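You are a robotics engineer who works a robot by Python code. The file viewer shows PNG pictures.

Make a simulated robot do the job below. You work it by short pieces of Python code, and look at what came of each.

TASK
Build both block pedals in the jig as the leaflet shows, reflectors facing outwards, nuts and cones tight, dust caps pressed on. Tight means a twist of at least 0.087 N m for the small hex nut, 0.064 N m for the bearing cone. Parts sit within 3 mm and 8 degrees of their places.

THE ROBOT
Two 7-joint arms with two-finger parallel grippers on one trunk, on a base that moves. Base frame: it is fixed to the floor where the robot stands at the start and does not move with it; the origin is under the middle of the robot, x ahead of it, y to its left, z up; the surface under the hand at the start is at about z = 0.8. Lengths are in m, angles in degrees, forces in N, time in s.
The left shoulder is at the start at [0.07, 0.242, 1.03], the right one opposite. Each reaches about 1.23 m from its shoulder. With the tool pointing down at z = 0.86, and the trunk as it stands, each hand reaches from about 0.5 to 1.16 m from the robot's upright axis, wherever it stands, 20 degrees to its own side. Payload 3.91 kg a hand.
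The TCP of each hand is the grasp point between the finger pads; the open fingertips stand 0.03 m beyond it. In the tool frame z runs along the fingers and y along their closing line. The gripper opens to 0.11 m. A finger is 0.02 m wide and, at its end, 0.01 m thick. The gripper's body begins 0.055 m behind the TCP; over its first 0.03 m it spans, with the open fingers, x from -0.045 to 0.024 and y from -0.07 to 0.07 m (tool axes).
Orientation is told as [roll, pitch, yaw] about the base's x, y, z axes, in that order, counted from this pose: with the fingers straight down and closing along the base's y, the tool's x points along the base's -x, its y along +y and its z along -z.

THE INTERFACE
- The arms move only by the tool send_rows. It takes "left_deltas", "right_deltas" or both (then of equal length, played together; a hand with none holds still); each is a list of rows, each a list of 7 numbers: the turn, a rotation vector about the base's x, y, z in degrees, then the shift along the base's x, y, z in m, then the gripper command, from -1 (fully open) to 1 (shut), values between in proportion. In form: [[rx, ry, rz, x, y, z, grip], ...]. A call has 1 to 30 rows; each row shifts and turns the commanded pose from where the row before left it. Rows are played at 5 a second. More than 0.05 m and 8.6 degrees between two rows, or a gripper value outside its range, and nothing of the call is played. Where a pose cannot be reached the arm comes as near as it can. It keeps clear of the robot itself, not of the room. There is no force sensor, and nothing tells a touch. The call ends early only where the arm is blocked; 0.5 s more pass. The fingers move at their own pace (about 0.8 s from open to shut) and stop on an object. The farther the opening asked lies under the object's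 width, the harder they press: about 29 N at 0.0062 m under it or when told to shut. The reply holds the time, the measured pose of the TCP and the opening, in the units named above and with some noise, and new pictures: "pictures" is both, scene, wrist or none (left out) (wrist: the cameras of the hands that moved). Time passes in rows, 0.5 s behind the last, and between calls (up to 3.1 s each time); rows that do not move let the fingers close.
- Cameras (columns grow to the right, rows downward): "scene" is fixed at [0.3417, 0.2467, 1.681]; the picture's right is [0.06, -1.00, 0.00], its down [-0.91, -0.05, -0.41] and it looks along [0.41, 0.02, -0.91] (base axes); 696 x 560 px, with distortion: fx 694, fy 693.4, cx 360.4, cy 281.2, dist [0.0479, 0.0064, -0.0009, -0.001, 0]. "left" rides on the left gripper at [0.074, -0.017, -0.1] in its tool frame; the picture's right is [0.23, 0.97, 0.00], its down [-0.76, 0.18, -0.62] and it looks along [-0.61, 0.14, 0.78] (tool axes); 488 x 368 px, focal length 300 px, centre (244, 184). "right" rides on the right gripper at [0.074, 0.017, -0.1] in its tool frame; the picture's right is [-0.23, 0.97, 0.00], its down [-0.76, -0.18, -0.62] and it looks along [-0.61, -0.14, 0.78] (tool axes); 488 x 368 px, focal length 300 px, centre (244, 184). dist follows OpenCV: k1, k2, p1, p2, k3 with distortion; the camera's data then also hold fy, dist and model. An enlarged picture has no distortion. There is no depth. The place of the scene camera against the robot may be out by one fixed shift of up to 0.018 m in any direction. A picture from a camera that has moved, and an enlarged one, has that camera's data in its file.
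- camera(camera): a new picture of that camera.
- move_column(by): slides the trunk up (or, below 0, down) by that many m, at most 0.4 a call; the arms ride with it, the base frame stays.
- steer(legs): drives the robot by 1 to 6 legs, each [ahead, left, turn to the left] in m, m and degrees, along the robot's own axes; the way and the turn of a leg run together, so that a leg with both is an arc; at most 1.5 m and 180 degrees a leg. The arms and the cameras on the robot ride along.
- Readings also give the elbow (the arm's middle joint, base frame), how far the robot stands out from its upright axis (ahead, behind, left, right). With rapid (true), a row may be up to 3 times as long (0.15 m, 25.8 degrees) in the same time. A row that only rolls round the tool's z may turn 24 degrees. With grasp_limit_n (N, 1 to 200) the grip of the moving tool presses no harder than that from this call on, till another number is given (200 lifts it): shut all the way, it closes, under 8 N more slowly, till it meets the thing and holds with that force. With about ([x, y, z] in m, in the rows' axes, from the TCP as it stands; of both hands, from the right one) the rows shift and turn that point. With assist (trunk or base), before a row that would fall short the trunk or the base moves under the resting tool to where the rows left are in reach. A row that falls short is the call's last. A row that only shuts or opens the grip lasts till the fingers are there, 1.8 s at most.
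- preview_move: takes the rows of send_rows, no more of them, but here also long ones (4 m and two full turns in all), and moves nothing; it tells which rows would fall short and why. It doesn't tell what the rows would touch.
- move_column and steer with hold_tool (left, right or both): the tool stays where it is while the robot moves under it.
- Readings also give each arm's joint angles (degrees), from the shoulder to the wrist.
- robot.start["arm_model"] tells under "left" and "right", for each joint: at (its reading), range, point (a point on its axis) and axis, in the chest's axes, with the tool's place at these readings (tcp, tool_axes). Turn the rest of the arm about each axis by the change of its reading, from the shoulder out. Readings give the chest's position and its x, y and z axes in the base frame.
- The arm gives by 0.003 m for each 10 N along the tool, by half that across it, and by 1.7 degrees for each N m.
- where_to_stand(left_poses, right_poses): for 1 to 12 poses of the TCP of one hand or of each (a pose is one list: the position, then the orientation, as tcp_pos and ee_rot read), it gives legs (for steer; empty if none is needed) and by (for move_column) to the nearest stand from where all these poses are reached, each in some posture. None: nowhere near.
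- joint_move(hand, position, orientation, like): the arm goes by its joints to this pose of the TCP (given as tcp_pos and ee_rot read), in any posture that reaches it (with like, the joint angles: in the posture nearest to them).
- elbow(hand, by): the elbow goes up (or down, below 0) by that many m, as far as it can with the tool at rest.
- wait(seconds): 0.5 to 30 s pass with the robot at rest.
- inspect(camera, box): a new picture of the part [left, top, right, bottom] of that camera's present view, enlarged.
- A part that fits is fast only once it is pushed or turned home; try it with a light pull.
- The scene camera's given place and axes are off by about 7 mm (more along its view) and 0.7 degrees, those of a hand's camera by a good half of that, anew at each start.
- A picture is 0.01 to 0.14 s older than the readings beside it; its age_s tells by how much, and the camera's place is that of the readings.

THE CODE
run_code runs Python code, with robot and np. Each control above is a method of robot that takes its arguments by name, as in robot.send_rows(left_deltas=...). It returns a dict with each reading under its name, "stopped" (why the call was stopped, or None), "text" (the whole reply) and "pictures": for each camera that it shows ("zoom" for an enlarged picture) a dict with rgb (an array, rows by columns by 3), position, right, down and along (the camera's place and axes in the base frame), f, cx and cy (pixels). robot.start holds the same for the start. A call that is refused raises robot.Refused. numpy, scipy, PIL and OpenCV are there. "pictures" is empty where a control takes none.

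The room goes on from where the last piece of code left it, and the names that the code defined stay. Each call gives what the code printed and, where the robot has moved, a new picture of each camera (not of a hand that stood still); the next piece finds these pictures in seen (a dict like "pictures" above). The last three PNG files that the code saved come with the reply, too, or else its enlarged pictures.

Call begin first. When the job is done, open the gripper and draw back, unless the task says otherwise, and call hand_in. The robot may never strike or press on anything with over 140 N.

Request:
begin()

```text
The code runs in /workdir/runs/start0.
time: 0.0
left_tcp_pos: [0.4956, 0.5209, 1.0618]
left_ee_rot: [0.1, 0.1, 0.0]
left_opening: 0.1102
left_joint angles: [18.4, 110.2, -1.8, 124.8, 115.3, -92.6, 31.9]
left_elbow: [0.0464, 0.7528, 1.2188]
right_tcp_pos: [0.7013, 0.0719, 1.0622]
right_ee_rot: [-0.2, 0.1, 0.0]
right_opening: 0.1102
right_joint angles: [92.7, 19.0, -68.3, 99.4, -83.8, 111.6, -98.0]
right_elbow: [0.5923, -0.3859, 1.066]
trunk travel left (down, up): [-0.475, 0.465]
robot x, y, heading: [-0.0011, 0.0001, 0.1]
stands out: [0.751, 0.27, 0.852, 0.466]
chest position: [0.0077, 0.0037, 1.0283]
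chest axes: [[1.0, 0.0, -0.0075], [0.0, 1.0, -0.0038], [0.0075, 0.0038, 1.0]]
at 0 s; pictures: scene, right, left
```

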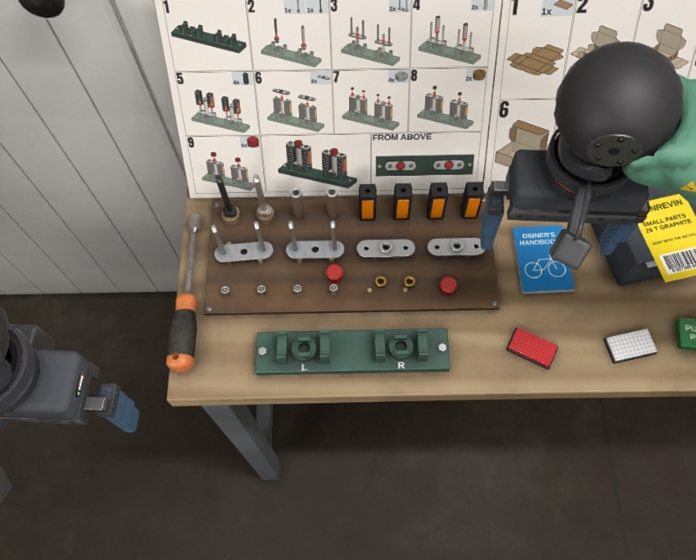

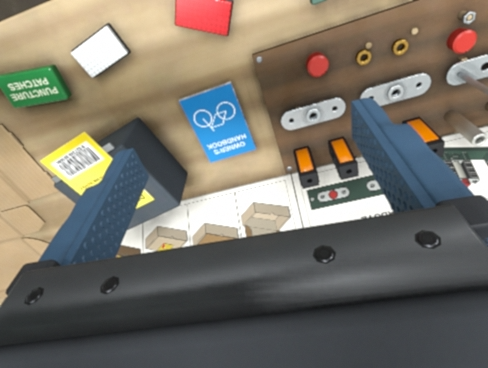

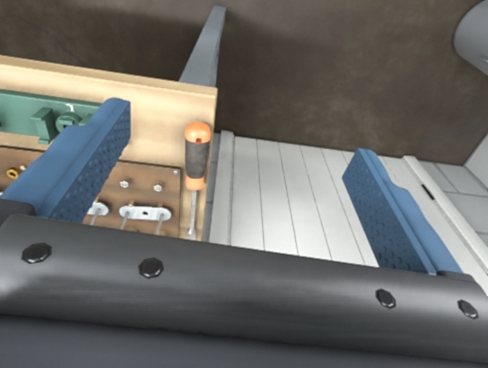

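```python
import numpy as np, cv2, os, time
from PIL import Image
print(robot.start.keys())
print(robot.start['text'])
print(robot.start['arm_model'])
def save(p,name):
    Image.fromarray(np.array(p['rgb']).astype(np.uint8)).save(name)
r=robot.inspect(camera='scene',box=[155,0,335,140]); save(r['pictures']['zoom'],'a.png')
print({k:v for k,v in r['pictures']['zoom'].items() if k!='rgb'}, r['pictures']['zoom']['rgb'].shape)
r=robot.inspect(camera='scene',box=[320,0,500,140]); save(r['pictures']['zoom'],'b.png')
r=robot.inspect(camera='scene',box=[170,110,500,330]); save(r['pictures']['zoom'],'c.png')
print(r['text'])
```

```text
dict_keys(['stopped', 'text', 'time', 'left_tcp_pos', 'left_ee_rot', 'left_opening', 'left_joint angles', 'left_elbow', 'right_tcp_pos', 'right_ee_rot', 'right_opening', 'right_joint angles', 'right_elbow', 'trunk travel left (down, up)', 'robot x, y, heading', 'stands out', 'chest position', 'chest axes', 'pictures', 'arm_model'])
time: 0.0
left_tcp_pos: [0.4956, 0.5209, 1.0618]
left_ee_rot: [0.1, 0.1, 0.0]
left_opening: 0.1102
left_joint angles: [18.4, 110.2, -1.8, 124.8, 115.3, -92.6, 31.9]
left_elbow: [0.0464, 0.7528, 1.2188]
right_tcp_pos: [0.7013, 0.0719, 1.0622]
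right_ee_rot: [-0.2, 0.1, 0.0]
right_opening: 0.1102
right_joint angles: [92.7, 19.0, -68.3, 99.4, -83.8, 111.6, -98.0]
right_elbow: [0.5923, -0.3859, 1.066]
trunk travel left (down, up): [-0.475, 0.465]
robot x, y, heading: [-0.0011, 0.0001, 0.1]
stands out: [0.751, 0.27, 0.852, 0.466]
chest position: [0.0077, 0.0037, 1.0283]
chest axes: [[1.0, 0.0, -0.0075], [0.0, 1.0, -0.0038], [0.0075, 0.0038, 1.0]]
{'left': {'at': [18.41, 110.17, -1.78, 124.83, 115.35, -92.61, 31.86], 'range': [[-66.0, 170.0], [-23.0, 147.0], [-147.0, 147.0], [2.0, 144.0], [-164.0, 164.0], [-115.0, 115.0], [-172.0, 172.0]], 'point': [[0.0622, 0.1519, 0.0018], [0.0622, 0.2386, 0.0021], [0.0441, 0.3907, 0.0556], [0.0374, 0.7459, 0.1915], [0.1897, 0.6904, 0.2164], [0.4775, 0.5113, 0.2347], [0.4783, 0.5117, 0.1797]], 'axis': [[0.0, -1.0, -0.0038], [0.9464, -0.0012, 0.323], [0.1114, -0.9374, -0.3299], [0.2736, 0.3481, -0.8967], [-0.8478, 0.5275, -0.0539], [-0.5276, -0.8494, -0.0132], [-0.0142, -0.0068, 0.9999]], 'slides': [False, False, False, False, False, False, False], 'tcp': [0.4802, 0.5126, 0.0447], 'tool_axes': [[-0.9999, -0.0001, -0.0142], [-0.0002, 1.0, 0.0068], [0.0142, 0.0068, -0.9999]]}, 'right': {'at': [92.7, 18.97, -68.32, 99.37, -83.8, 111.57, -97.98], 'range': [[-66.0, 170.0], [-23.0, 147.0], [-147.0, 147.0], [2.0, 144.0], [-164.0, 164.0], [-115.0, 115.0], [-172.0, 172.0]], 'point': [[0.0622, -0.1598, 0.0006], [0.0622, -0.2464, 0.0003], [0.2154, -0.2992, 0.0085], [0.5833, -0.3897, 0.042], [0.6394, -0.2496, 0.1062], [0.6815, 0.0622, 0.2336], [0.6822, 0.0626, 0.1786]], 'axis': [[0.0, -1.0, -0.0038], [0.0547, 0.0038, -0.9985], [0.9443, -0.3252, 0.0505], [-0.1707, -0.3529, 0.9199], [0.1239, 0.9186, 0.3754], [-0.9902, 0.1389, -0.0131], [0.0141, 0.0065, -0.9999]], 'slides': [False, False, False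, False, False, False, False], 'tcp': [0.6841, 0.0634, 0.0436], 'tool_axes': [[-0.9999, 0.0, -0.0141], [-0.0001, 1.0, 0.0065], [0.0141, 0.0065, -0.9999]]}}
{'position': array([0.3417, 0.2467, 1.681 ]), 'right': array([ 0.059 , -0.9983,  0.    ]), 'down': array([-0.9091, -0.0537, -0.413 ]), 'along': array([ 0.4123,  0.0244, -0.9107]), 'f': 2700.8, 'cx': 793.4, 'cy': 1096.5, 'age_s': 0.117} (562, 696, 3)
2.12 times; it has an f, cx and cy of its own
at 0 s; pictures: a.png, b.png, c.png
```

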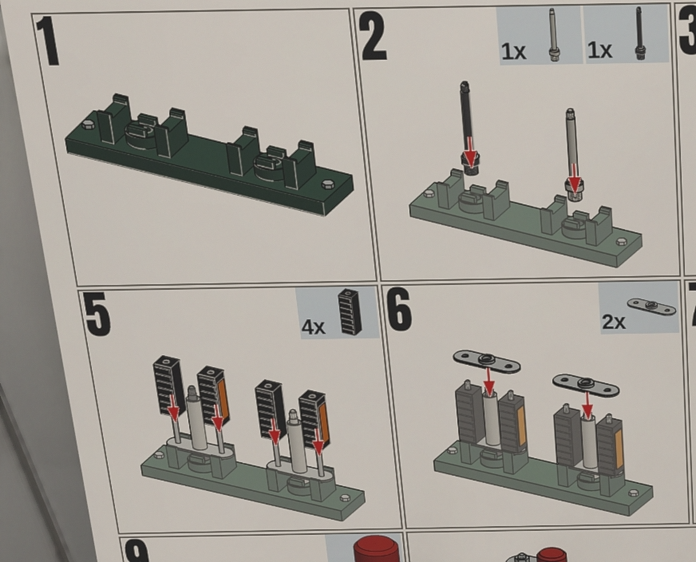

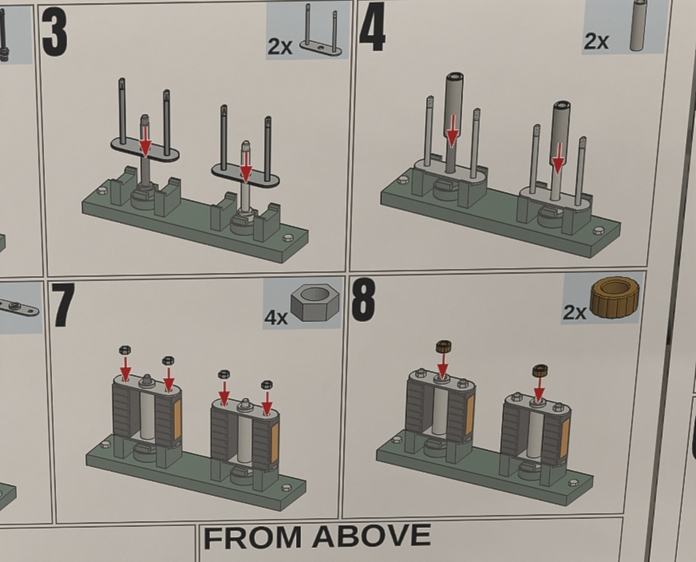

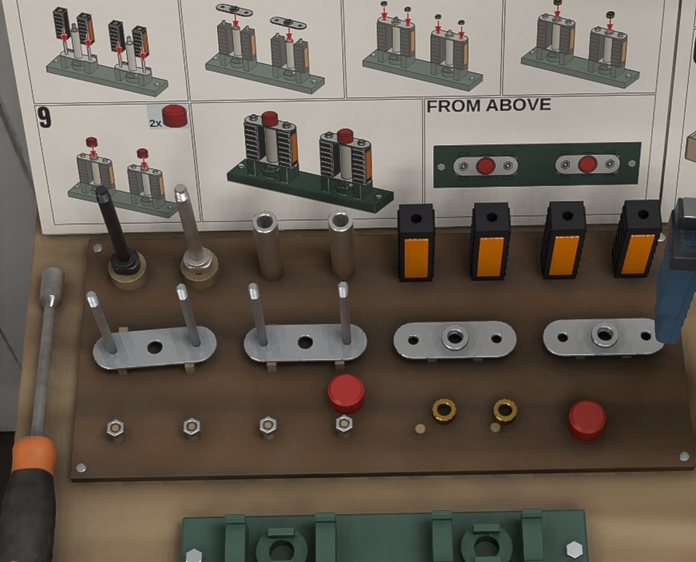

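```python
r=robot.inspect(camera='scene',box=[245,0,345,80]); save(r['pictures']['zoom'],'a.png')
r=robot.inspect(camera='scene',box=[180,125,295,215]); save(r['pictures']['zoom'],'b.png')
r=robot.inspect(camera='scene',box=[270,120,490,205]); save(r['pictures']['zoom'],'c.png')
```

```text
at 0 s; pictures: a.png, b.png, c.png
```

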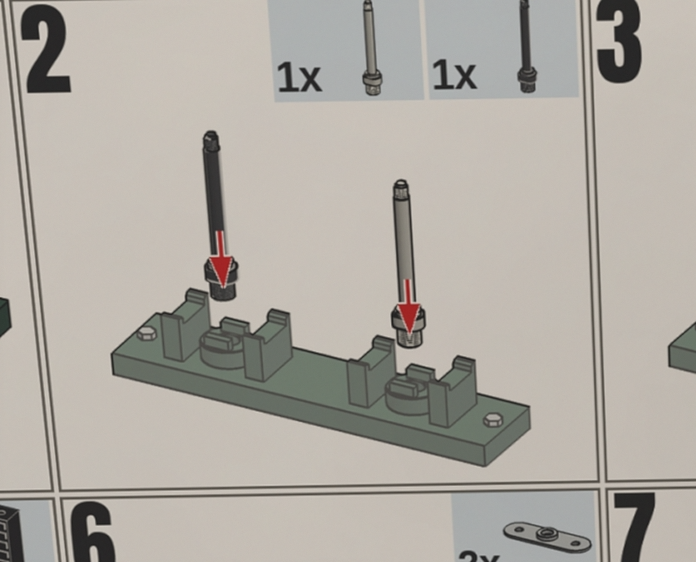

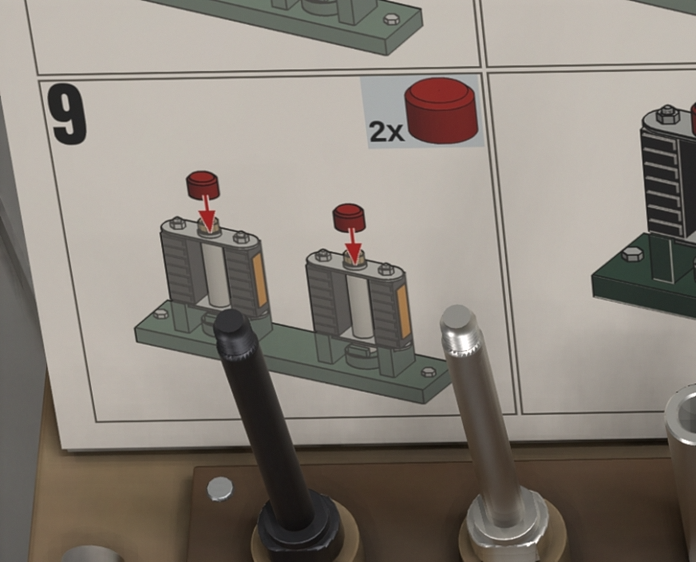

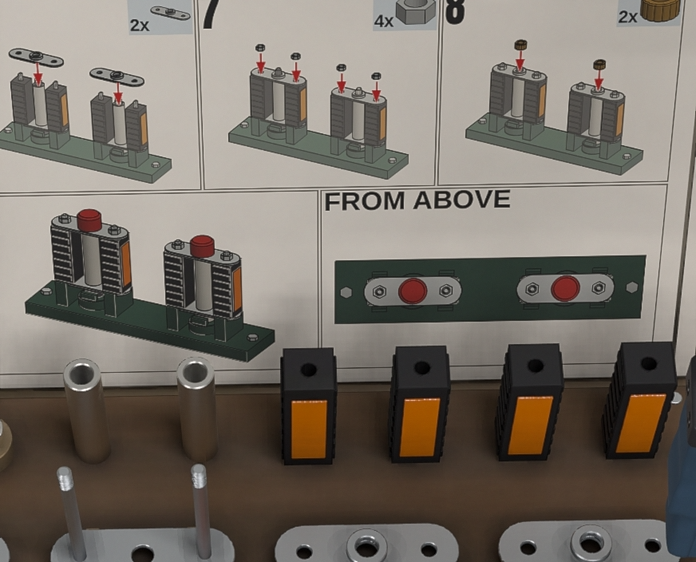

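```python
r=robot.inspect(camera='scene',box=[245,300,355,390]); save(r['pictures']['zoom'],'a.png')
r=robot.inspect(camera='scene',box=[350,300,460,390]); save(r['pictures']['zoom'],'b.png')
r=robot.inspect(camera='scene',box=[195,170,315,300]); save(r['pictures']['zoom'],'c.png')
```

```text
at 0 s; pictures: a.png, b.png, c.png
```

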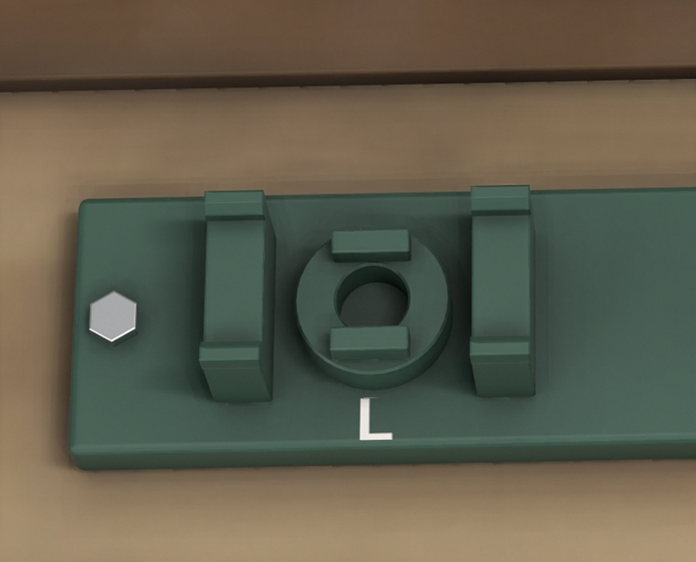

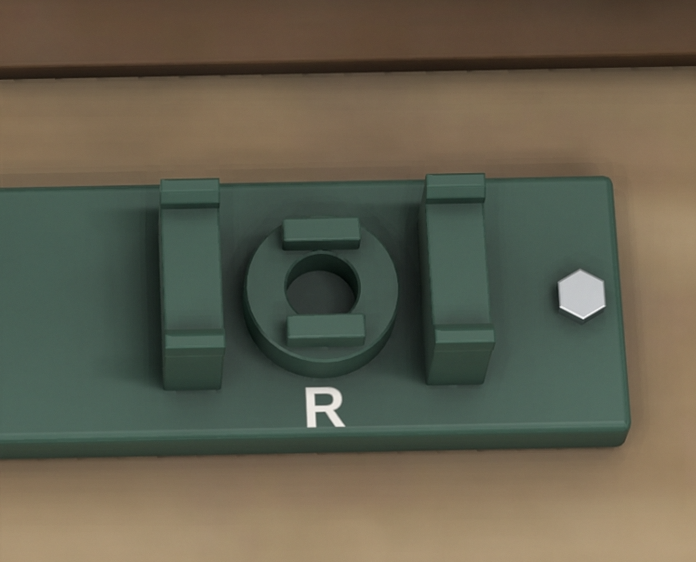

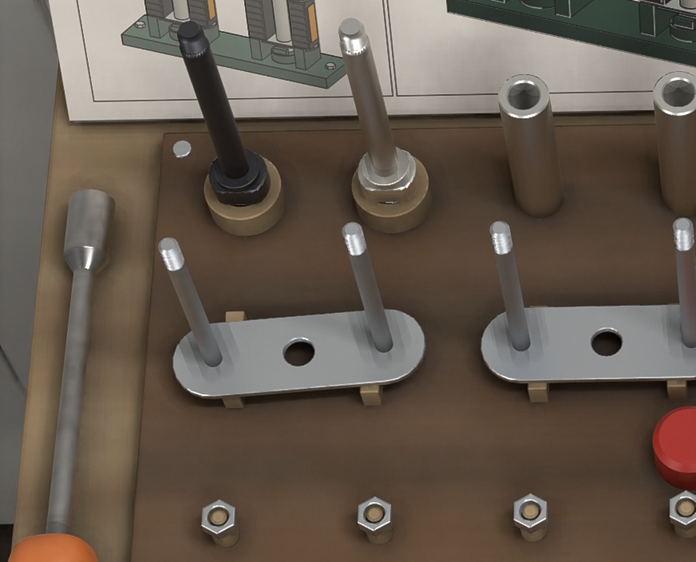

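```python
r=robot.inspect(camera='scene',box=[280,180,395,300]); save(r['pictures']['zoom'],'a.png')
r=robot.inspect(camera='scene',box=[360,225,475,305]); save(r['pictures']['zoom'],'b.png')
r=robot.inspect(camera='scene',box=[140,200,260,380]); save(r['pictures']['zoom'],'c.png')
```

```text
at 0 s; pictures: a.png, b.png, c.png
```

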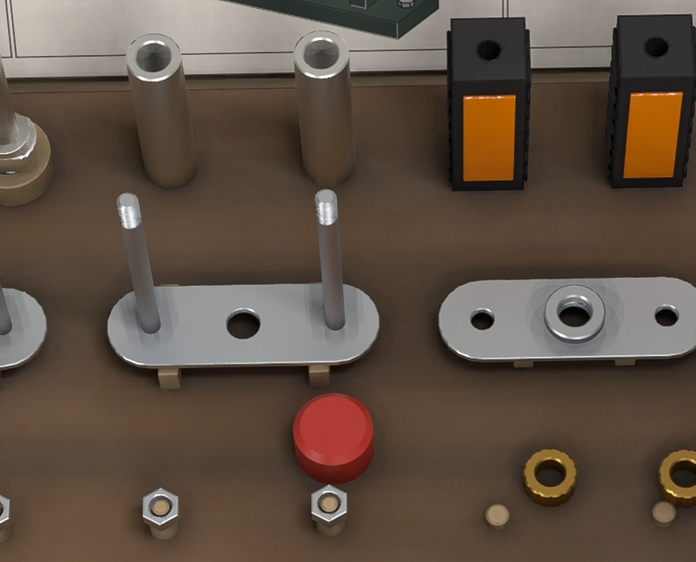

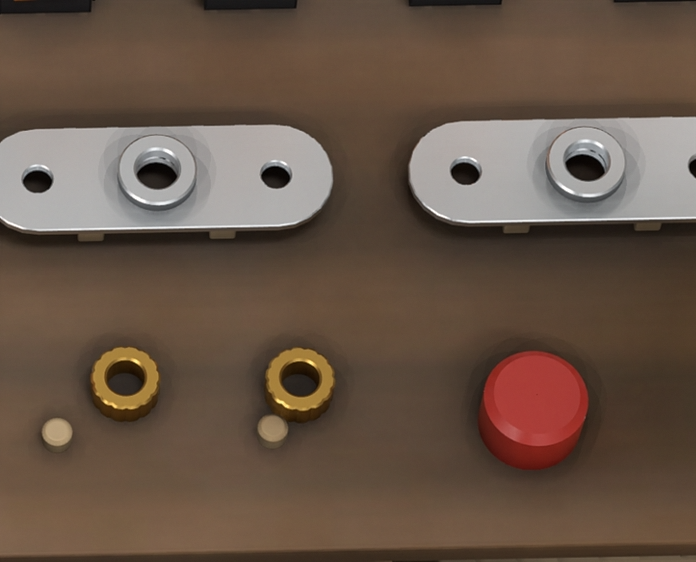

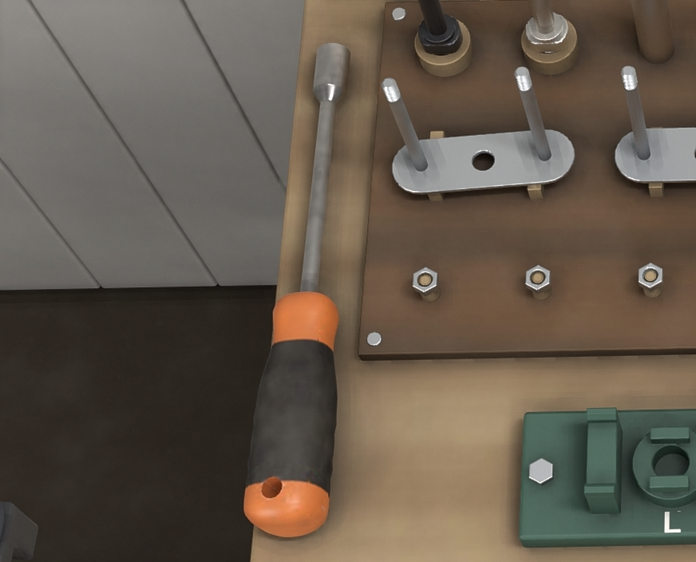

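```python
from scipy.spatial.transform import Rotation as Rot
from scipy.optimize import least_squares
import pickle, json
np.set_printoptions(precision=4,suppress=True,linewidth=160)
R0=np.diag([-1.,1,-1])
def e2R(e): return Rot.from_euler('xyz',e,degrees=True).as_matrix()@R0
def R2e(R): return Rot.from_matrix(R@R0.T).as_euler('xyz',degrees=True)
t0=time.time()
L=[]
for i in range(8):
    r=robot.wait(seconds=0.5)
    L.append(list(r['left_tcp_pos'])+list(r['left_ee_rot'])+list(r['right_tcp_pos'])+list(r['right_ee_rot'])+[r['left_opening'],r['time']])
print(np.array(L)); print(time.time()-t0)
print(r['text'])
t0=time.time()
for i in range(3):
    r=robot.camera(camera='left'); print({k:v for k,v in r['pictures']['left'].items() if k!='rgb'})
print(r.keys(), r['text'], time.time()-t0)
t0=time.time()
r=robot.inspect(camera='left',box=[100,50,200,125]); print({k:v for k,v in r['pictures']['zoom'].items() if k!='rgb'},r['pictures']['zoom']['rgb'].shape, time.time()-t0)
r=robot.camera(camera='scene'); print({k:v for k,v in r['pictures']['scene'].items() if k!='rgb'})
print(os.cpu_count())
```

```text
[[ 0.4956  0.5206  1.0618  0.      0.1     0.      0.7006  0.0716  1.06   -0.2     0.1     0.      0.1102  0.5   ]
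 [ 0.4958  0.5207  1.0616  0.      0.1     0.      0.7006  0.0716  1.0601 -0.2     0.1     0.      0.1102  1.    ]
 [ 0.4958  0.5207  1.0616  0.      0.1     0.      0.7006  0.0716  1.0601 -0.2     0.1     0.      0.1102  1.5   ]
 [ 0.4958  0.5207  1.0616  0.      0.1     0.      0.7006  0.0716  1.0601 -0.2     0.1     0.      0.1102  2.    ]
 [ 0.4958  0.5207  1.0616  0.      0.1     0.      0.7006  0.0716  1.06   -0.2     0.1     0.      0.1102  2.5   ]
 [ 0.4958  0.5207  1.0616  0.      0.1     0.      0.7006  0.0716  1.0601 -0.2     0.1     0.      0.1102  3.1   ]
 [ 0.4958  0.5207  1.0616  0.      0.1     0.      0.7006  0.0716  1.0601 -0.2     0.1     0.      0.1102  3.6   ]
 [ 0.4958  0.5207  1.0616  0.      0.1     0.      0.7006  0.0716  1.0601 -0.2     0.1     0.      0.1102  4.1   ]]
3.9793546199798584
time: 4.1
left_tcp_pos: [0.4958, 0.5207, 1.0616]
left_ee_rot: [0.0, 0.1, 0.0]
left_opening: 0.1102
left_joint angles: [18.3, 110.1, -1.7, 124.8, 115.4, -92.6, 31.9]
left_elbow: [0.0446, 0.7502, 1.2168]
right_tcp_pos: [0.7006, 0.0716, 1.0601]
right_ee_rot: [-0.2, 0.1, 0.0]
right_opening: 0.1102
right_joint angles: [92.7, 18.9, -68.4, 99.3, -83.8, 111.6, -98.0]
right_elbow: [0.591, -0.3826, 1.0706]
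trunk travel left (down, up): [-0.475, 0.465]
robot x, y, heading: [-0.0011, 0.0001, 0.1]
stands out: [0.752, 0.27, 0.852, 0.466]
chest position: [0.0077, 0.0037, 1.0283]
chest axes: [[1.0, 0.0, -0.0075], [0.0, 1.0, -0.0038], [0.0075, 0.0038, 1.0]]
{'position': array([0.4225, 0.5041, 1.1612]), 'right': array([-0.2274,  0.9738, -0.0012]), 'down': array([0.7633, 0.179 , 0.6207]), 'along': array([ 0.6046,  0.1402, -0.784 ]), 'f': 300.0, 'cx': 244.0, 'cy': 184.0, 'age_s': 0.047}
{'position': array([0.4225, 0.5041, 1.1612]), 'right': array([-0.2274,  0.9738, -0.0012]), 'down': array([0.7633, 0.179 , 0.6207]), 'along': array([ 0.6046,  0.1402, -0.784 ]), 'f': 300.0, 'cx': 244.0, 'cy': 184.0, 'age_s': 0.047}
{'position': array([0.4225, 0.5041, 1.1612]), 'right': array([-0.2274,  0.9738, -0.0012]), 'down': array([0.7633, 0.179 , 0.6207]), 'along': array([ 0.6046,  0.1402, -0.784 ]), 'f': 300.0, 'cx': 244.0, 'cy': 184.0, 'age_s': 0.047}
dict_keys(['stopped', 'text', 'taken', 'pictures']) taken 2.83890962600708
{'position': array([0.4225, 0.5041, 1.1612]), 'right': array([-0.2274,  0.9738, -0.0012]), 'down': array([0.7633, 0.179 , 0.6207]), 'along': array([ 0.6046,  0.1402, -0.784 ]), 'f': 1463.9, 'cx': 702.7, 'cy': 654.9, 'age_s': 0.047} (368, 488, 3) 0.6683375835418701
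{'position': array([0.3417, 0.2467, 1.681 ]), 'right': array([ 0.059 , -0.9983,  0.    ]), 'down': array([-0.9091, -0.0537, -0.413 ]), 'along': array([ 0.4123,  0.0244, -0.9107]), 'f': 694.0, 'cx': 360.4, 'cy': 281.2, 'fy': 693.4, 'dist': array([ 0.0479,  0.0064, -0.0009, -0.001 ,  0.    ]), 'model': 'radial', 'age_s': 0.083}
2
at 4 s; pictures: scene, 025_zoom.png
```

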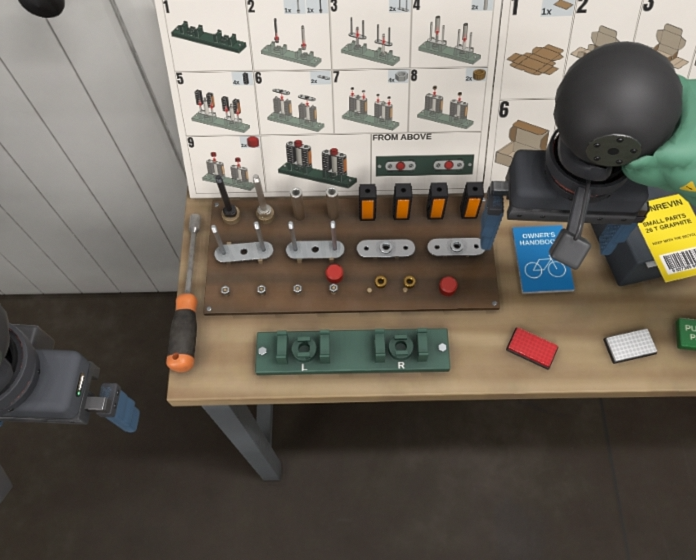

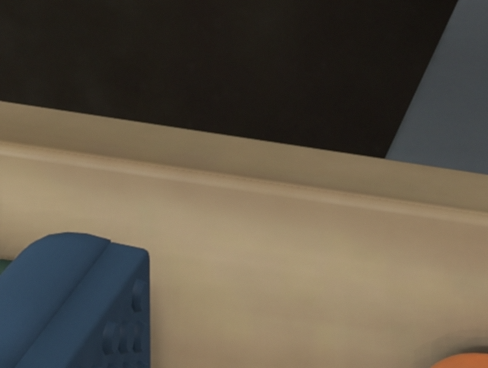

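```python
ST={'r':r}
ST['r']=robot.wait(seconds=0.5)
def meas(h):
    r=ST['r']; return np.array(r[h+'_tcp_pos'],float), e2R(r[h+'_ee_rot'])
CMD={h:[np.array(robot.start[h+'_tcp_pos'],float), e2R([0,0,0]), -1.0] for h in ('left','right')}
def g4(w): return float(np.clip(1-2*w/0.11,-1,1))
def status(h):
    p,R=meas(h); r=ST['r']
    print(f"{h} t={r['time']} pos={p} rot={r[h+'_ee_rot']} open={r[h+'_opening']} err(mm)={np.round((p-CMD[h][0])*1000,1)} rerr={np.round(Rot.from_matrix(R@CMD[h][1].T).as_rotvec(degrees=True),1)} q={r[h+'_joint angles']}"+(f" STOPPED {r['stopped']}" if r['stopped'] else ''))
def mkrows(p0,Ra,p1,Rb,g,step,rstep,nmin=1):
    d=p1-p0; rv=Rot.from_matrix(Rb@Ra.T).as_rotvec(degrees=True)
    n=int(max(nmin,np.ceil(np.linalg.norm(d)/step-1e-9),np.ceil(np.linalg.norm(rv)/rstep-1e-9)))
    return [list(map(float,rv/n))+list(map(float,d/n))+[float(g)] for i in range(n)]
def play(h,rows,**kw):
    for i in range(0,len(rows),30):
        ch=rows[i:i+30]
        r=robot.send_rows(**{h+'_deltas':ch},**kw); ST['r']=r
        for w in ch:
            CMD[h][0]=CMD[h][0]+np.array(w[3:6]); CMD[h][1]=Rot.from_rotvec(w[:3],degrees=True).as_matrix()@CMD[h][1]; CMD[h][2]=w[6]
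        if r['stopped']:
            print('STOPPED',r['stopped']); print(r['text'])
            p,R=meas(h); CMD[h][0]=p; CMD[h][1]=R
            raise RuntimeError('stopped')
    return r
def go(h,pos=None,e=None,w=None,step=0.025,rstep=7,hold=0,quiet=False,R=None,**kw):
    p0,Ra,g=CMD[h]
    p1=p0 if pos is None else np.array(pos,float)
    Rb=R if R is not None else (Ra if e is None else e2R(e))
    if w is not None: g=g4(w)
    rows=mkrows(p0,Ra,p1,Rb,g,step,rstep)+[[0,0,0,0,0,0,float(g)]]*hold
    r=play(h,rows,**kw)
    if not quiet: status(h)
    return r
def rel(h,d,**kw): return go(h,CMD[h][0]+np.array(d,float),**kw)
go('right',[0.60,-0.12,1.10])
go('left',[0.62,0.33,1.05])
for i in range(3): go('left',hold=2)
print(ST['r']['text'])
```

```text
right t=7.4 pos=[ 0.596  -0.1219  1.102 ] rot=[-0.2, 0.1, 0.0] open=0.1102 err(mm)=[-4.  -1.9  2. ] rerr=[-0.2  0.1  0. ] q=[109.2, 44.1, -80.7, 118.9, -66.7, 102.5, -101.4]
left t=10.6 pos=[0.6202 0.3292 1.0502] rot=[0.0, 0.1, 0.0] open=0.1102 err(mm)=[ 0.2 -0.8  0.2] rerr=[0.  0.1 0. ] q=[-19.7, 133.1, 27.2, 119.7, 126.2, -71.8, 41.7]
left t=11.2 pos=[0.6203 0.3293 1.05  ] rot=[0.0, 0.1, 0.0] open=0.1102 err(mm)=[ 0.3 -0.7 -0. ] rerr=[0.  0.1 0. ] q=[-19.8, 133.1, 27.1, 119.7, 126.2, -71.8, 41.7]
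left t=11.9 pos=[0.6203 0.3293 1.05  ] rot=[0.0, 0.1, 0.0] open=0.1102 err(mm)=[ 0.3 -0.7 -0. ] rerr=[0.  0.1 0. ] q=[-19.8, 133.1, 27.1, 119.7, 126.2, -71.8, 41.7]
left t=12.6 pos=[0.6203 0.3293 1.0499] rot=[0.0, 0.1, 0.0] open=0.1102 err(mm)=[ 0.3 -0.7 -0.1] rerr=[0.  0.1 0. ] q=[-19.8, 133.1, 27.1, 119.7, 126.2, -71.8, 41.7]
time: 12.6
left_tcp_pos: [0.6203, 0.3293, 1.0499]
left_ee_rot: [0.0, 0.1, 0.0]
left_opening: 0.1102
left_joint angles: [-19.8, 133.1, 27.1, 119.7, 126.2, -71.8, 41.7]
left_elbow: [0.2319, 0.6265, 1.3749]
right_tcp_pos: [0.5962, -0.1218, 1.1019]
right_ee_rot: [-0.2, 0.1, 0.0]
right_opening: 0.1102
right_joint angles: [109.3, 43.9, -80.7, 119.0, -66.6, 102.5, -101.2]
right_elbow: [0.4576, -0.5876, 1.174]
left joints allow a turn about the tool's z of: [220.0, -140.0]
trunk travel left (down, up): [-0.475, 0.465]
robot x, y, heading: [-0.0011, 0.0001, 0.1]
stands out: [0.685, 0.27, 0.727, 0.675]
chest position: [0.0074, 0.0011, 1.0298]
chest axes: [[1.0, 0.0, -0.0079], [0.0, 1.0, -0.0009], [0.0079, 0.0009, 1.0]]
at 13 s; pictures: scene, right, left
```

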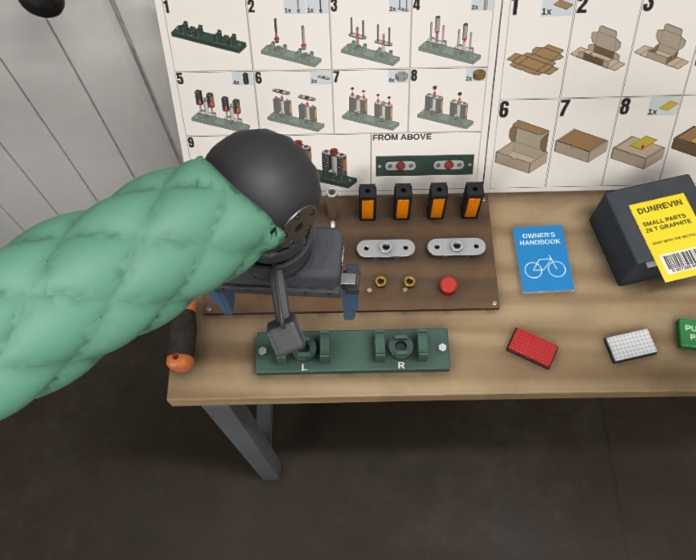

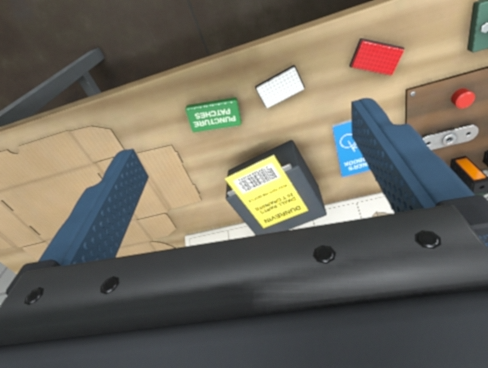

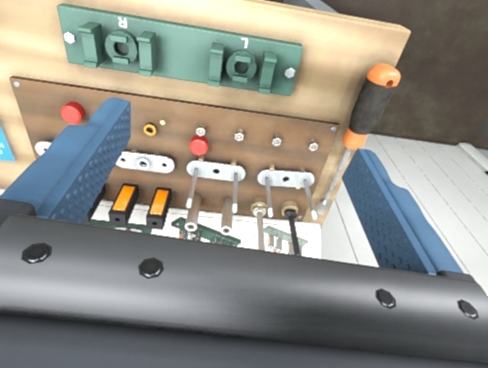

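```python
def camR(p): 
    M=np.stack([p['right'],p['down'],p['along']],1).astype(float)
    u,s,vt=np.linalg.svd(M); return u@vt
BASE={'left':(300.,244.,184.),'right':(300.,244.,184.),'scene':(694.,360.4,281.2)}
SIZE={'left':(488,368),'right':(488,368),'scene':(696,560)}
def hires(cam,box,Z):
    """mosaic of enlarged tiles; returns dict with img,f,cx,cy, nominal camera pose"""
    W,H=SIZE[cam]; f0,cx0,cy0=BASE[cam]
    l,t,rr,b=box
    tw,th=W/Z,H/Z
    nx=int(np.ceil((rr-l)/(tw*0.96)-1e-6)) if rr-l>tw+1e-6 else 1; ny=int(np.ceil((b-t)/(th*0.96)-1e-6)) if b-t>th+1e-6 else 1
    xs=np.linspace(l,rr-tw,nx) if nx>1 else [(l+rr-tw)/2]; ys=np.linspace(t,b-th,ny) if ny>1 else [(t+b-th)/2]
    f=f0*Z; cx=(cx0-l)*Z; cy=(cy0-t)*Z
    ow,oh=int((rr-l)*Z),int((b-t)*Z)
    acc=np.zeros((oh,ow,3),np.float32); wsum=np.zeros((oh,ow),np.float32)
    for y in ys:
        for x in xs:
            x=float(np.clip(x,0,W-tw)); y=float(np.clip(y,0,H-th))
            p=robot.inspect(camera=cam,box=[x,y,x+tw,y+th])['pictures']['zoom']
            s=f/p['f']; im=np.array(p['rgb']).astype(np.float32)
            # continuous coords: pixel centre i+0.5
            A=np.array([[s,0,cx-s*p['cx']+0.5*s-0.5],[0,s,cy-s*p['cy']+0.5*s-0.5]])
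            hh,ww=im.shape[:2]
            wt=np.minimum.outer(np.minimum(np.arange(hh)+1,hh-np.arange(hh)),np.minimum(np.arange(ww)+1,ww-np.arange(ww))).astype(np.float32)
            wi=cv2.warpAffine(wt,A,(ow,oh),flags=cv2.INTER_LINEAR)
            acc+=cv2.warpAffine(im,A,(ow,oh),flags=cv2.INTER_CUBIC,borderMode=cv2.BORDER_REPLICATE)*wi[...,None]; wsum+=wi
    img=np.clip(acc/np.maximum(wsum,1e-6)[...,None],0,255).astype(np.uint8)
    v=dict(cam=cam,img=img,f=f,cx=cx-0.5,cy=cy-0.5,P=np.array(p['position'],float),R=camR(p))
    v['tcp']={h:meas(h) for h in ('left','right')}; v['open']={h:ST['r'][h+'_opening'] for h in ('left','right')}
    v['q']={h:ST['r'][h+'_joint angles'] for h in ('left','right')}
    return v
def show(v,name):
    Image.fromarray(v['img'] if isinstance(v,dict) else v).save(name)
VIEWS=[]
t0=time.time()
v=hires('left',[0,0,488,240],3); VIEWS.append(v); show(v,'a.png'); print(time.time()-t0, v['img'].shape)
go('right',hold=3)
rel('right',[0.02,0,0],hold=2); rel('right',[-0.02,0,0],hold=2)
rel('right',[0,0.02,0],hold=2); rel('right',[0,-0.02,0],hold=2)
```

```text
15.799628257751465 (720, 1464, 3)
right t=14.1 pos=[ 0.5966 -0.1218  1.1004] rot=[-0.2, 0.1, 0.0] open=0.1102 err(mm)=[-3.4 -1.8  0.4] rerr=[-0.2  0.1  0. ] q=[109.3, 43.8, -80.7, 119.0, -66.7, 102.5, -101.1]
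right t=15.0 pos=[ 0.6164 -0.1208  1.0997] rot=[-0.2, 0.1, 0.0] open=0.1102 err(mm)=[-3.6 -0.8 -0.3] rerr=[-0.2  0.1  0. ] q=[108.6, 43.2, -80.9, 116.8, -67.9, 102.8, -102.8]
right t=15.8 pos=[ 0.5969 -0.1217  1.0988] rot=[-0.2, 0.1, 0.0] open=0.1102 err(mm)=[-3.1 -1.7 -1.2] rerr=[-0.2  0.1  0. ] q=[108.7, 43.8, -80.2, 119.1, -66.9, 102.7, -101.0]
right t=16.9 pos=[ 0.595  -0.1013  1.1009] rot=[-0.2, 0.1, 0.0] open=0.1102 err(mm)=[-5.  -1.3  0.9] rerr=[-0.2  0.1  0. ] q=[109.5, 41.8, -80.9, 118.6, -66.5, 101.9, -99.6]
right t=17.7 pos=[ 0.5965 -0.1204  1.0992] rot=[-0.2, 0.1, 0.0] open=0.1102 err(mm)=[-3.5 -0.4 -0.8] rerr=[-0.2  0.1  0. ] q=[109.1, 43.8, -80.5, 118.9, -66.8, 102.6, -101.2]
at 18 s; pictures: scene, a.png
```

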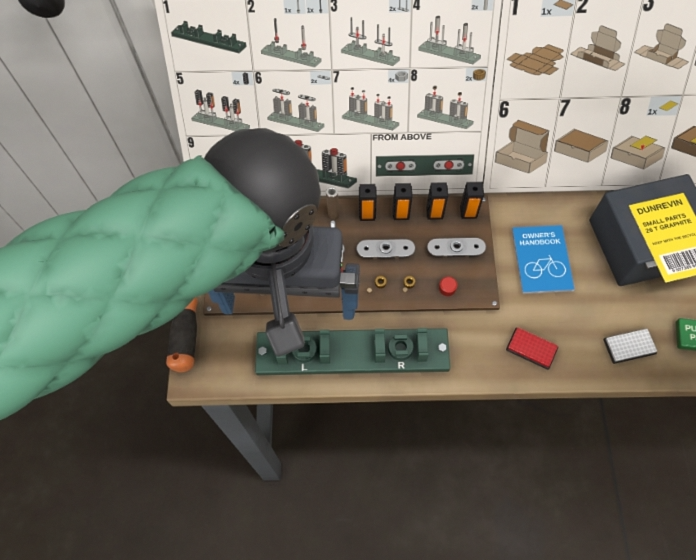

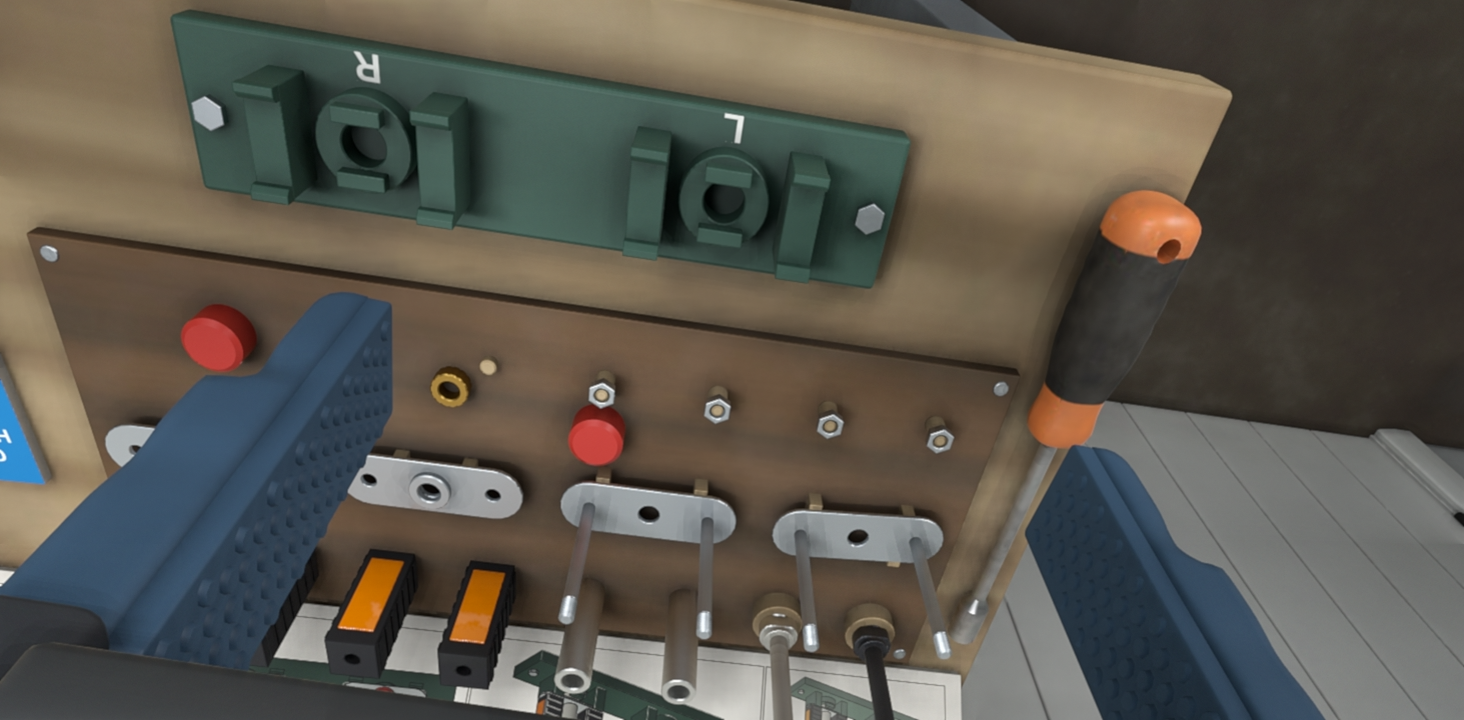

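```python
poses=[([0.62,0.20,1.00],[0,0,0]),([0.66,0.28,1.0],[0,0,45]),([0.70,0.28,1.0],[0,0,90]),([0.66,0.33,1.0],[0,0,-45]),([0.70,0.33,1.0],[0,0,-90]),
       ([0.68,0.30,1.0],[0,22,0]),([0.58,0.30,0.98],[0,-20,0]),([0.62,0.36,1.0],[-20,0,0]),([0.62,0.26,1.0],[20,0,0])]
for p,e in poses:
    go('left',p,e,hold=3)
    v=hires('left',[0,0,488,245],2.8); VIEWS.append(v)
go('left',[0.55,0.45,1.05],[0,0,0],hold=2)
ims=[cv2.resize(v['img'],None,fx=0.45,fy=0.45,interpolation=cv2.INTER_AREA) for v in VIEWS[1:]]
show(np.vstack([np.hstack(ims[i:i+3]) for i in (0,3,6)]),'a.png')
```

```text
left t=19.7 pos=[0.6156 0.1956 1.0032] rot=[0.1, 0.1, 0.0] open=0.1102 err(mm)=[-4.4 -4.4  3.2] rerr=[ 0.1  0.1 -0. ] q=[-36.4, 137.1, 45.9, 122.8, 120.7, -70.1, 59.6]
left t=21.7 pos=[0.6572 0.2789 1.0015] rot=[0.2, -0.1, 45.1] open=0.1102 err(mm)=[-2.8 -1.1  1.5] rerr=[0.2 0.1 0.1] q=[-31.6, 135.6, 35.4, 117.6, 122.0, -69.2, 92.8]
left t=23.9 pos=[0.6982 0.2782 1.0002] rot=[0.2, 0.1, 90.1] open=0.1102 err(mm)=[-1.8 -1.8  0.2] rerr=[-0.1  0.2  0.1] q=[-36.6, 135.8, 39.3, 112.2, 121.0, -71.3, 136.4]
left t=28.6 pos=[0.6593 0.3295 1.0003] rot=[0.0, -0.3, -45.0] open=0.1102 err(mm)=[-0.7 -0.5  0.3] rerr=[-0.2 -0.2 -0. ] q=[-45.1, 121.4, 54.4, 116.9, 110.9, -84.0, 5.1]
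left t=30.7 pos=[0.6996 0.3292 1.0018] rot=[-0.1, 0.0, -89.9] open=0.1102 err(mm)=[-0.4 -0.8  1.8] rerr=[-0.   0.1  0.1] q=[-49.0, 123.8, 57.1, 111.5, 110.8, -84.6, -42.0]
left t=34.2 pos=[0.679  0.2994 1.001 ] rot=[0.3, 21.8, 0.0] open=0.1102 err(mm)=[-1.  -0.6  1. ] rerr=[ 0.3 -0.2 -0.1] q=[-43.4, 134.9, 43.9, 105.5, 132.5, -90.3, 41.4]
left t=36.3 pos=[0.5798 0.2998 0.9801] rot=[-0.2, -20.0, 0.0] open=0.1102 err(mm)=[-0.2 -0.2  0.1] rerr=[-0.2 -0.  -0.1] q=[-28.0, 119.3, 38.3, 136.1, 93.9, -66.8, 65.7]
left t=38.1 pos=[0.6191 0.3589 1.0009] rot=[-20.3, -0.2, 0.0] open=0.1102 err(mm)=[-0.9 -1.1  0.9] rerr=[-0.3 -0.2 -0. ] q=[-33.2, 112.2, 41.6, 119.5, 124.1, -72.7, 39.5]
left t=40.6 pos=[0.6186 0.2574 1.0016] rot=[20.0, 0.0, 0.0] open=0.1102 err(mm)=[-1.4 -2.6  1.6] rerr=[ 0. -0.  0.] q=[-35.2, 139.6, 42.7, 122.9, 111.2, -84.0, 61.5]
left t=43.0 pos=[0.5489 0.4488 1.0526] rot=[0.1, 0.0, 0.0] open=0.1102 err(mm)=[-1.1 -1.2  2.6] rerr=[ 0.1  0.  -0. ] q=[-20.8, 105.2, 40.0, 123.9, 111.8, -96.6, 43.0]
at 43 s; pictures: scene, left, a.png
```

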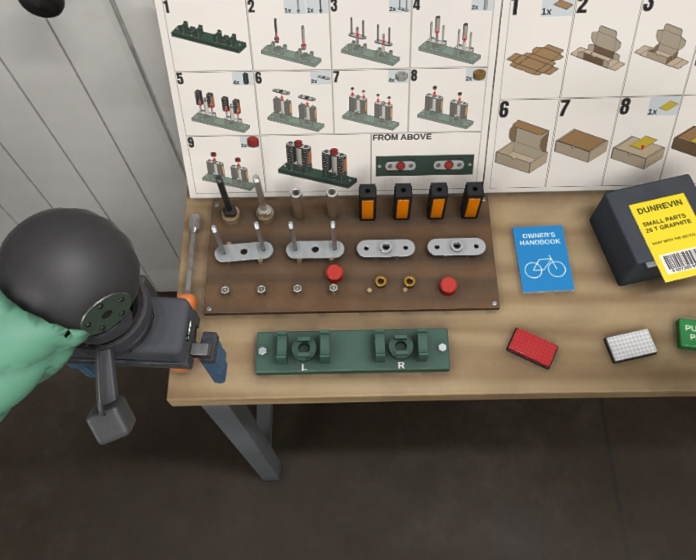

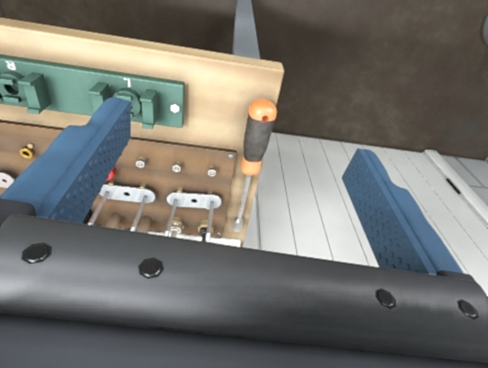

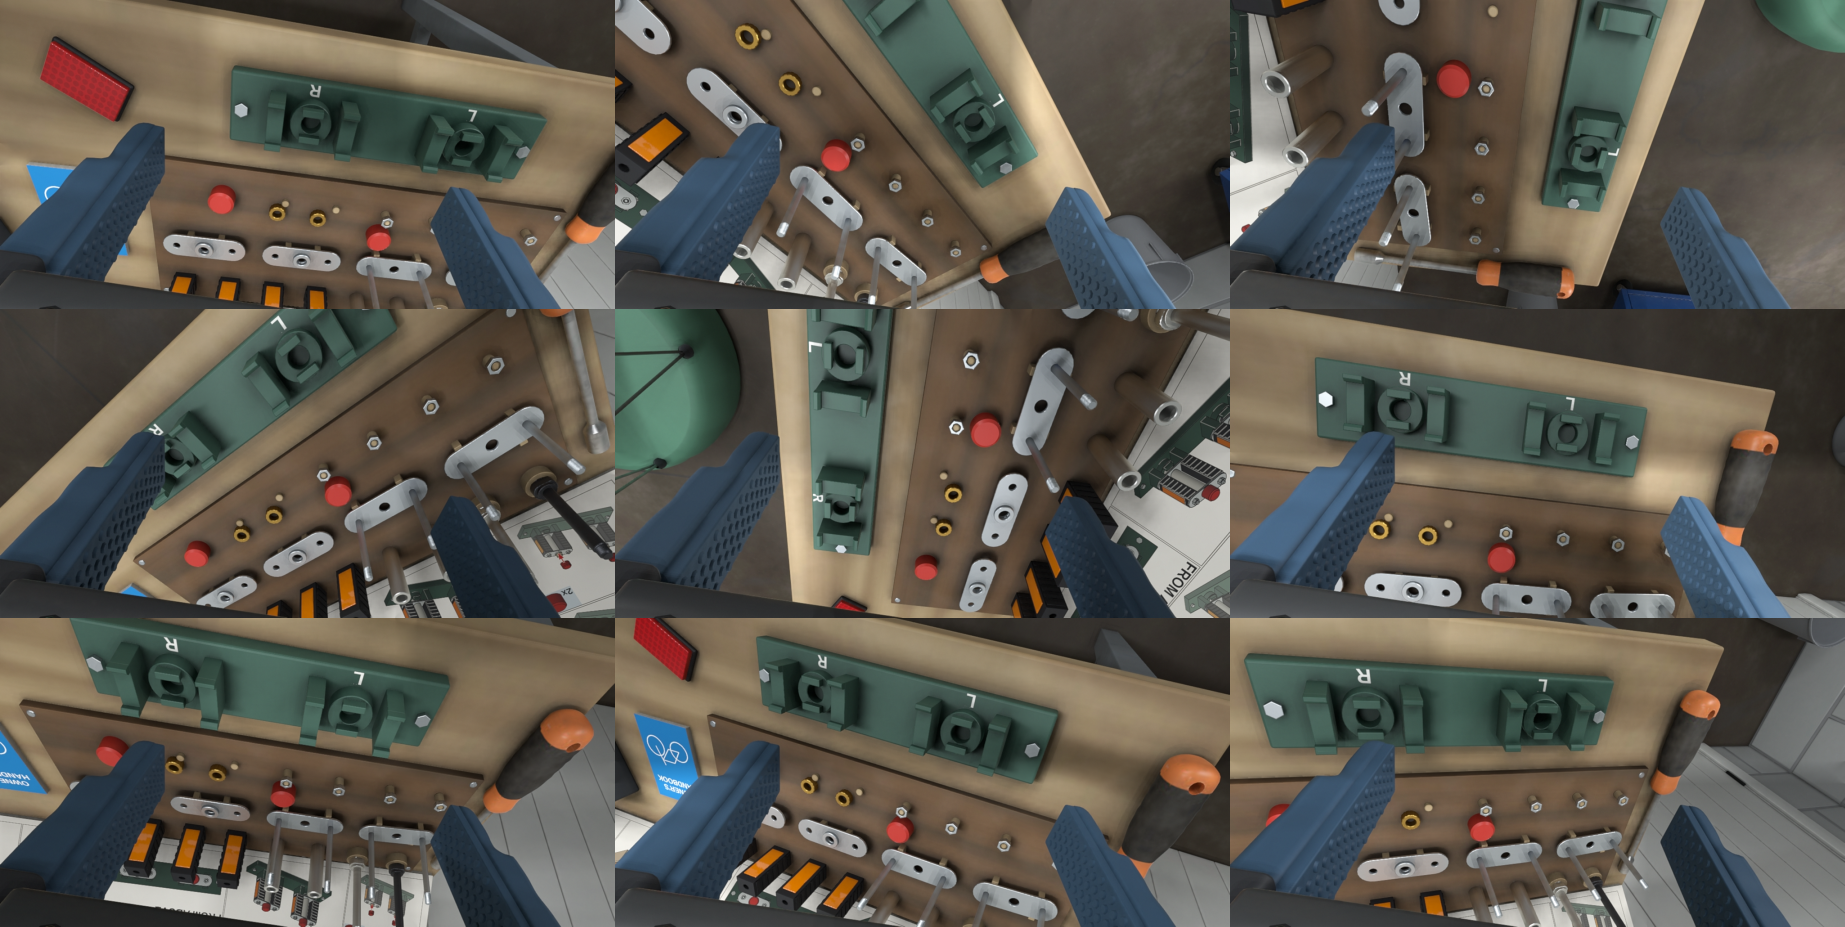

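```python
go('left',[0.50,0.62,1.08],[0,0,0],hold=2)
SC0=hires('scene',[160,160,510,390],4); VIEWS.append(SC0); show(SC0,'b.png')
poses=[([0.62,0.15,1.03],[0,0,0]),([0.62,0.30,1.00],[0,0,0]),([0.66,0.22,1.0],[0,0,45]),([0.70,0.22,1.0],[0,0,90]),([0.66,0.30,1.0],[0,0,-45]),
       ([0.68,0.26,1.0],[0,22,0]),([0.58,0.26,0.98],[0,-20,0]),([0.62,0.30,1.0],[-20,0,0]),([0.62,0.18,1.0],[25,0,0])]
n0=len(VIEWS)
for p,e in poses:
    go('right',p,e,hold=3)
    v=hires('right',[0,0,488,245],2.8); VIEWS.append(v)
go('right',[0.60,-0.05,1.05],[0,0,0],hold=2)
ims=[cv2.resize(v['img'],None,fx=0.45,fy=0.45,interpolation=cv2.INTER_AREA) for v in VIEWS[n0:]]
show(np.vstack([np.hstack(ims[i:i+3]) for i in (0,3,6)]),'a.png')
pickle.dump(VIEWS,open('views.pkl','wb'))
```

```text
left t=47.6 pos=[0.4986 0.6197 1.0858] rot=[0.1, 0.0, 0.0] open=0.1102 err(mm)=[-1.4 -0.3  5.8] rerr=[ 0.1  0.  -0. ] q=[24.0, 118.6, -14.9, 116.0, 118.1, -88.4, 15.9]
right t=51.0 pos=[0.6187 0.1484 1.0306] rot=[-0.2, 0.1, 0.0] open=0.1102 err(mm)=[-1.3 -1.6  0.6] rerr=[-0.2  0.1  0. ] q=[105.7, 15.8, -85.6, 105.1, -73.4, 94.2, -89.5]
right t=53.5 pos=[0.617  0.2983 1.    ] rot=[-0.2, 0.1, 0.0] open=0.1102 err(mm)=[-3.  -1.7  0. ] rerr=[-0.2  0.1  0. ] q=[104.9, 0.3, -87.7, 92.0, -75.3, 91.6, -87.8]
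right t=55.7 pos=[0.657  0.22   1.0005] rot=[-0.3, 0.1, 45.0] open=0.1102 err(mm)=[-3.   0.   0.5] rerr=[-0.3 -0.1  0. ] q=[101.3, 8.0, -84.7, 95.5, -78.7, 95.5, -136.5]
right t=57.4 pos=[0.6874 0.2186 0.9991] rot=[-0.1, 0.0, 78.0] open=0.1102 err(mm)=[-12.6  -1.4  -0.9] rerr=[ -0.   -0.1 -12. ] q=[94.8, 6.7, -77.6, 91.9, -85.1, 102.4, -171.9]
right t=62.2 pos=[0.647  0.2982 0.9986] rot=[0.3, 0.1, -57.2] open=0.1102 err(mm)=[-13.   -1.8  -1.4] rerr=[  0.3  -0.2 -12.2] q=[103.4, 0.1, -86.5, 88.6, -77.2, 93.2, -33.5]
right t=64.5 pos=[0.6668 0.2587 0.9989] rot=[-5.2, 21.4, -13.1] open=0.1102 err(mm)=[-13.2  -1.3  -1.1] rerr=[ -4.9  -0.  -11.2] q=[96.4, 2.1, -81.8, 81.3, -63.0, 102.1, -83.7]
right t=66.6 pos=[0.5643 0.2566 0.9811] rot=[4.2, -19.6, -13.0] open=0.1102 err(mm)=[-15.7  -3.4   1.1] rerr=[  4.   -0.1 -11.6] q=[107.7, 3.7, -90.1, 109.3, -92.6, 90.4, -62.1]
right t=68.7 pos=[0.6038 0.2983 1.001 ] rot=[-19.7, -3.9, -11.6] open=0.1102 err(mm)=[-16.2  -1.7   1. ] rerr=[ -0.1  -3.9 -11.6] q=[112.7, -6.8, -96.5, 86.0, -66.9, 102.7, -77.7]
right t=71.0 pos=[0.6058 0.1756 1.0003] rot=[24.6, 5.0, -11.3] open=0.1102 err(mm)=[-14.2  -4.4   0.3] rerr=[  0.1   5.  -11.3] q=[101.9, 21.6, -85.9, 112.5, -77.7, 68.3, -76.0]
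right t=73.6 pos=[ 0.5862 -0.0513  1.0494] rot=[0.0, 0.0, -12.1] open=0.1102 err(mm)=[-13.8  -1.3  -0.6] rerr=[  0.   -0.  -12.1] q=[112.0, 37.8, -88.9, 120.3, -68.0, 93.6, -84.6]
at 74 s; pictures: scene, right, left, b.png, a.png
```

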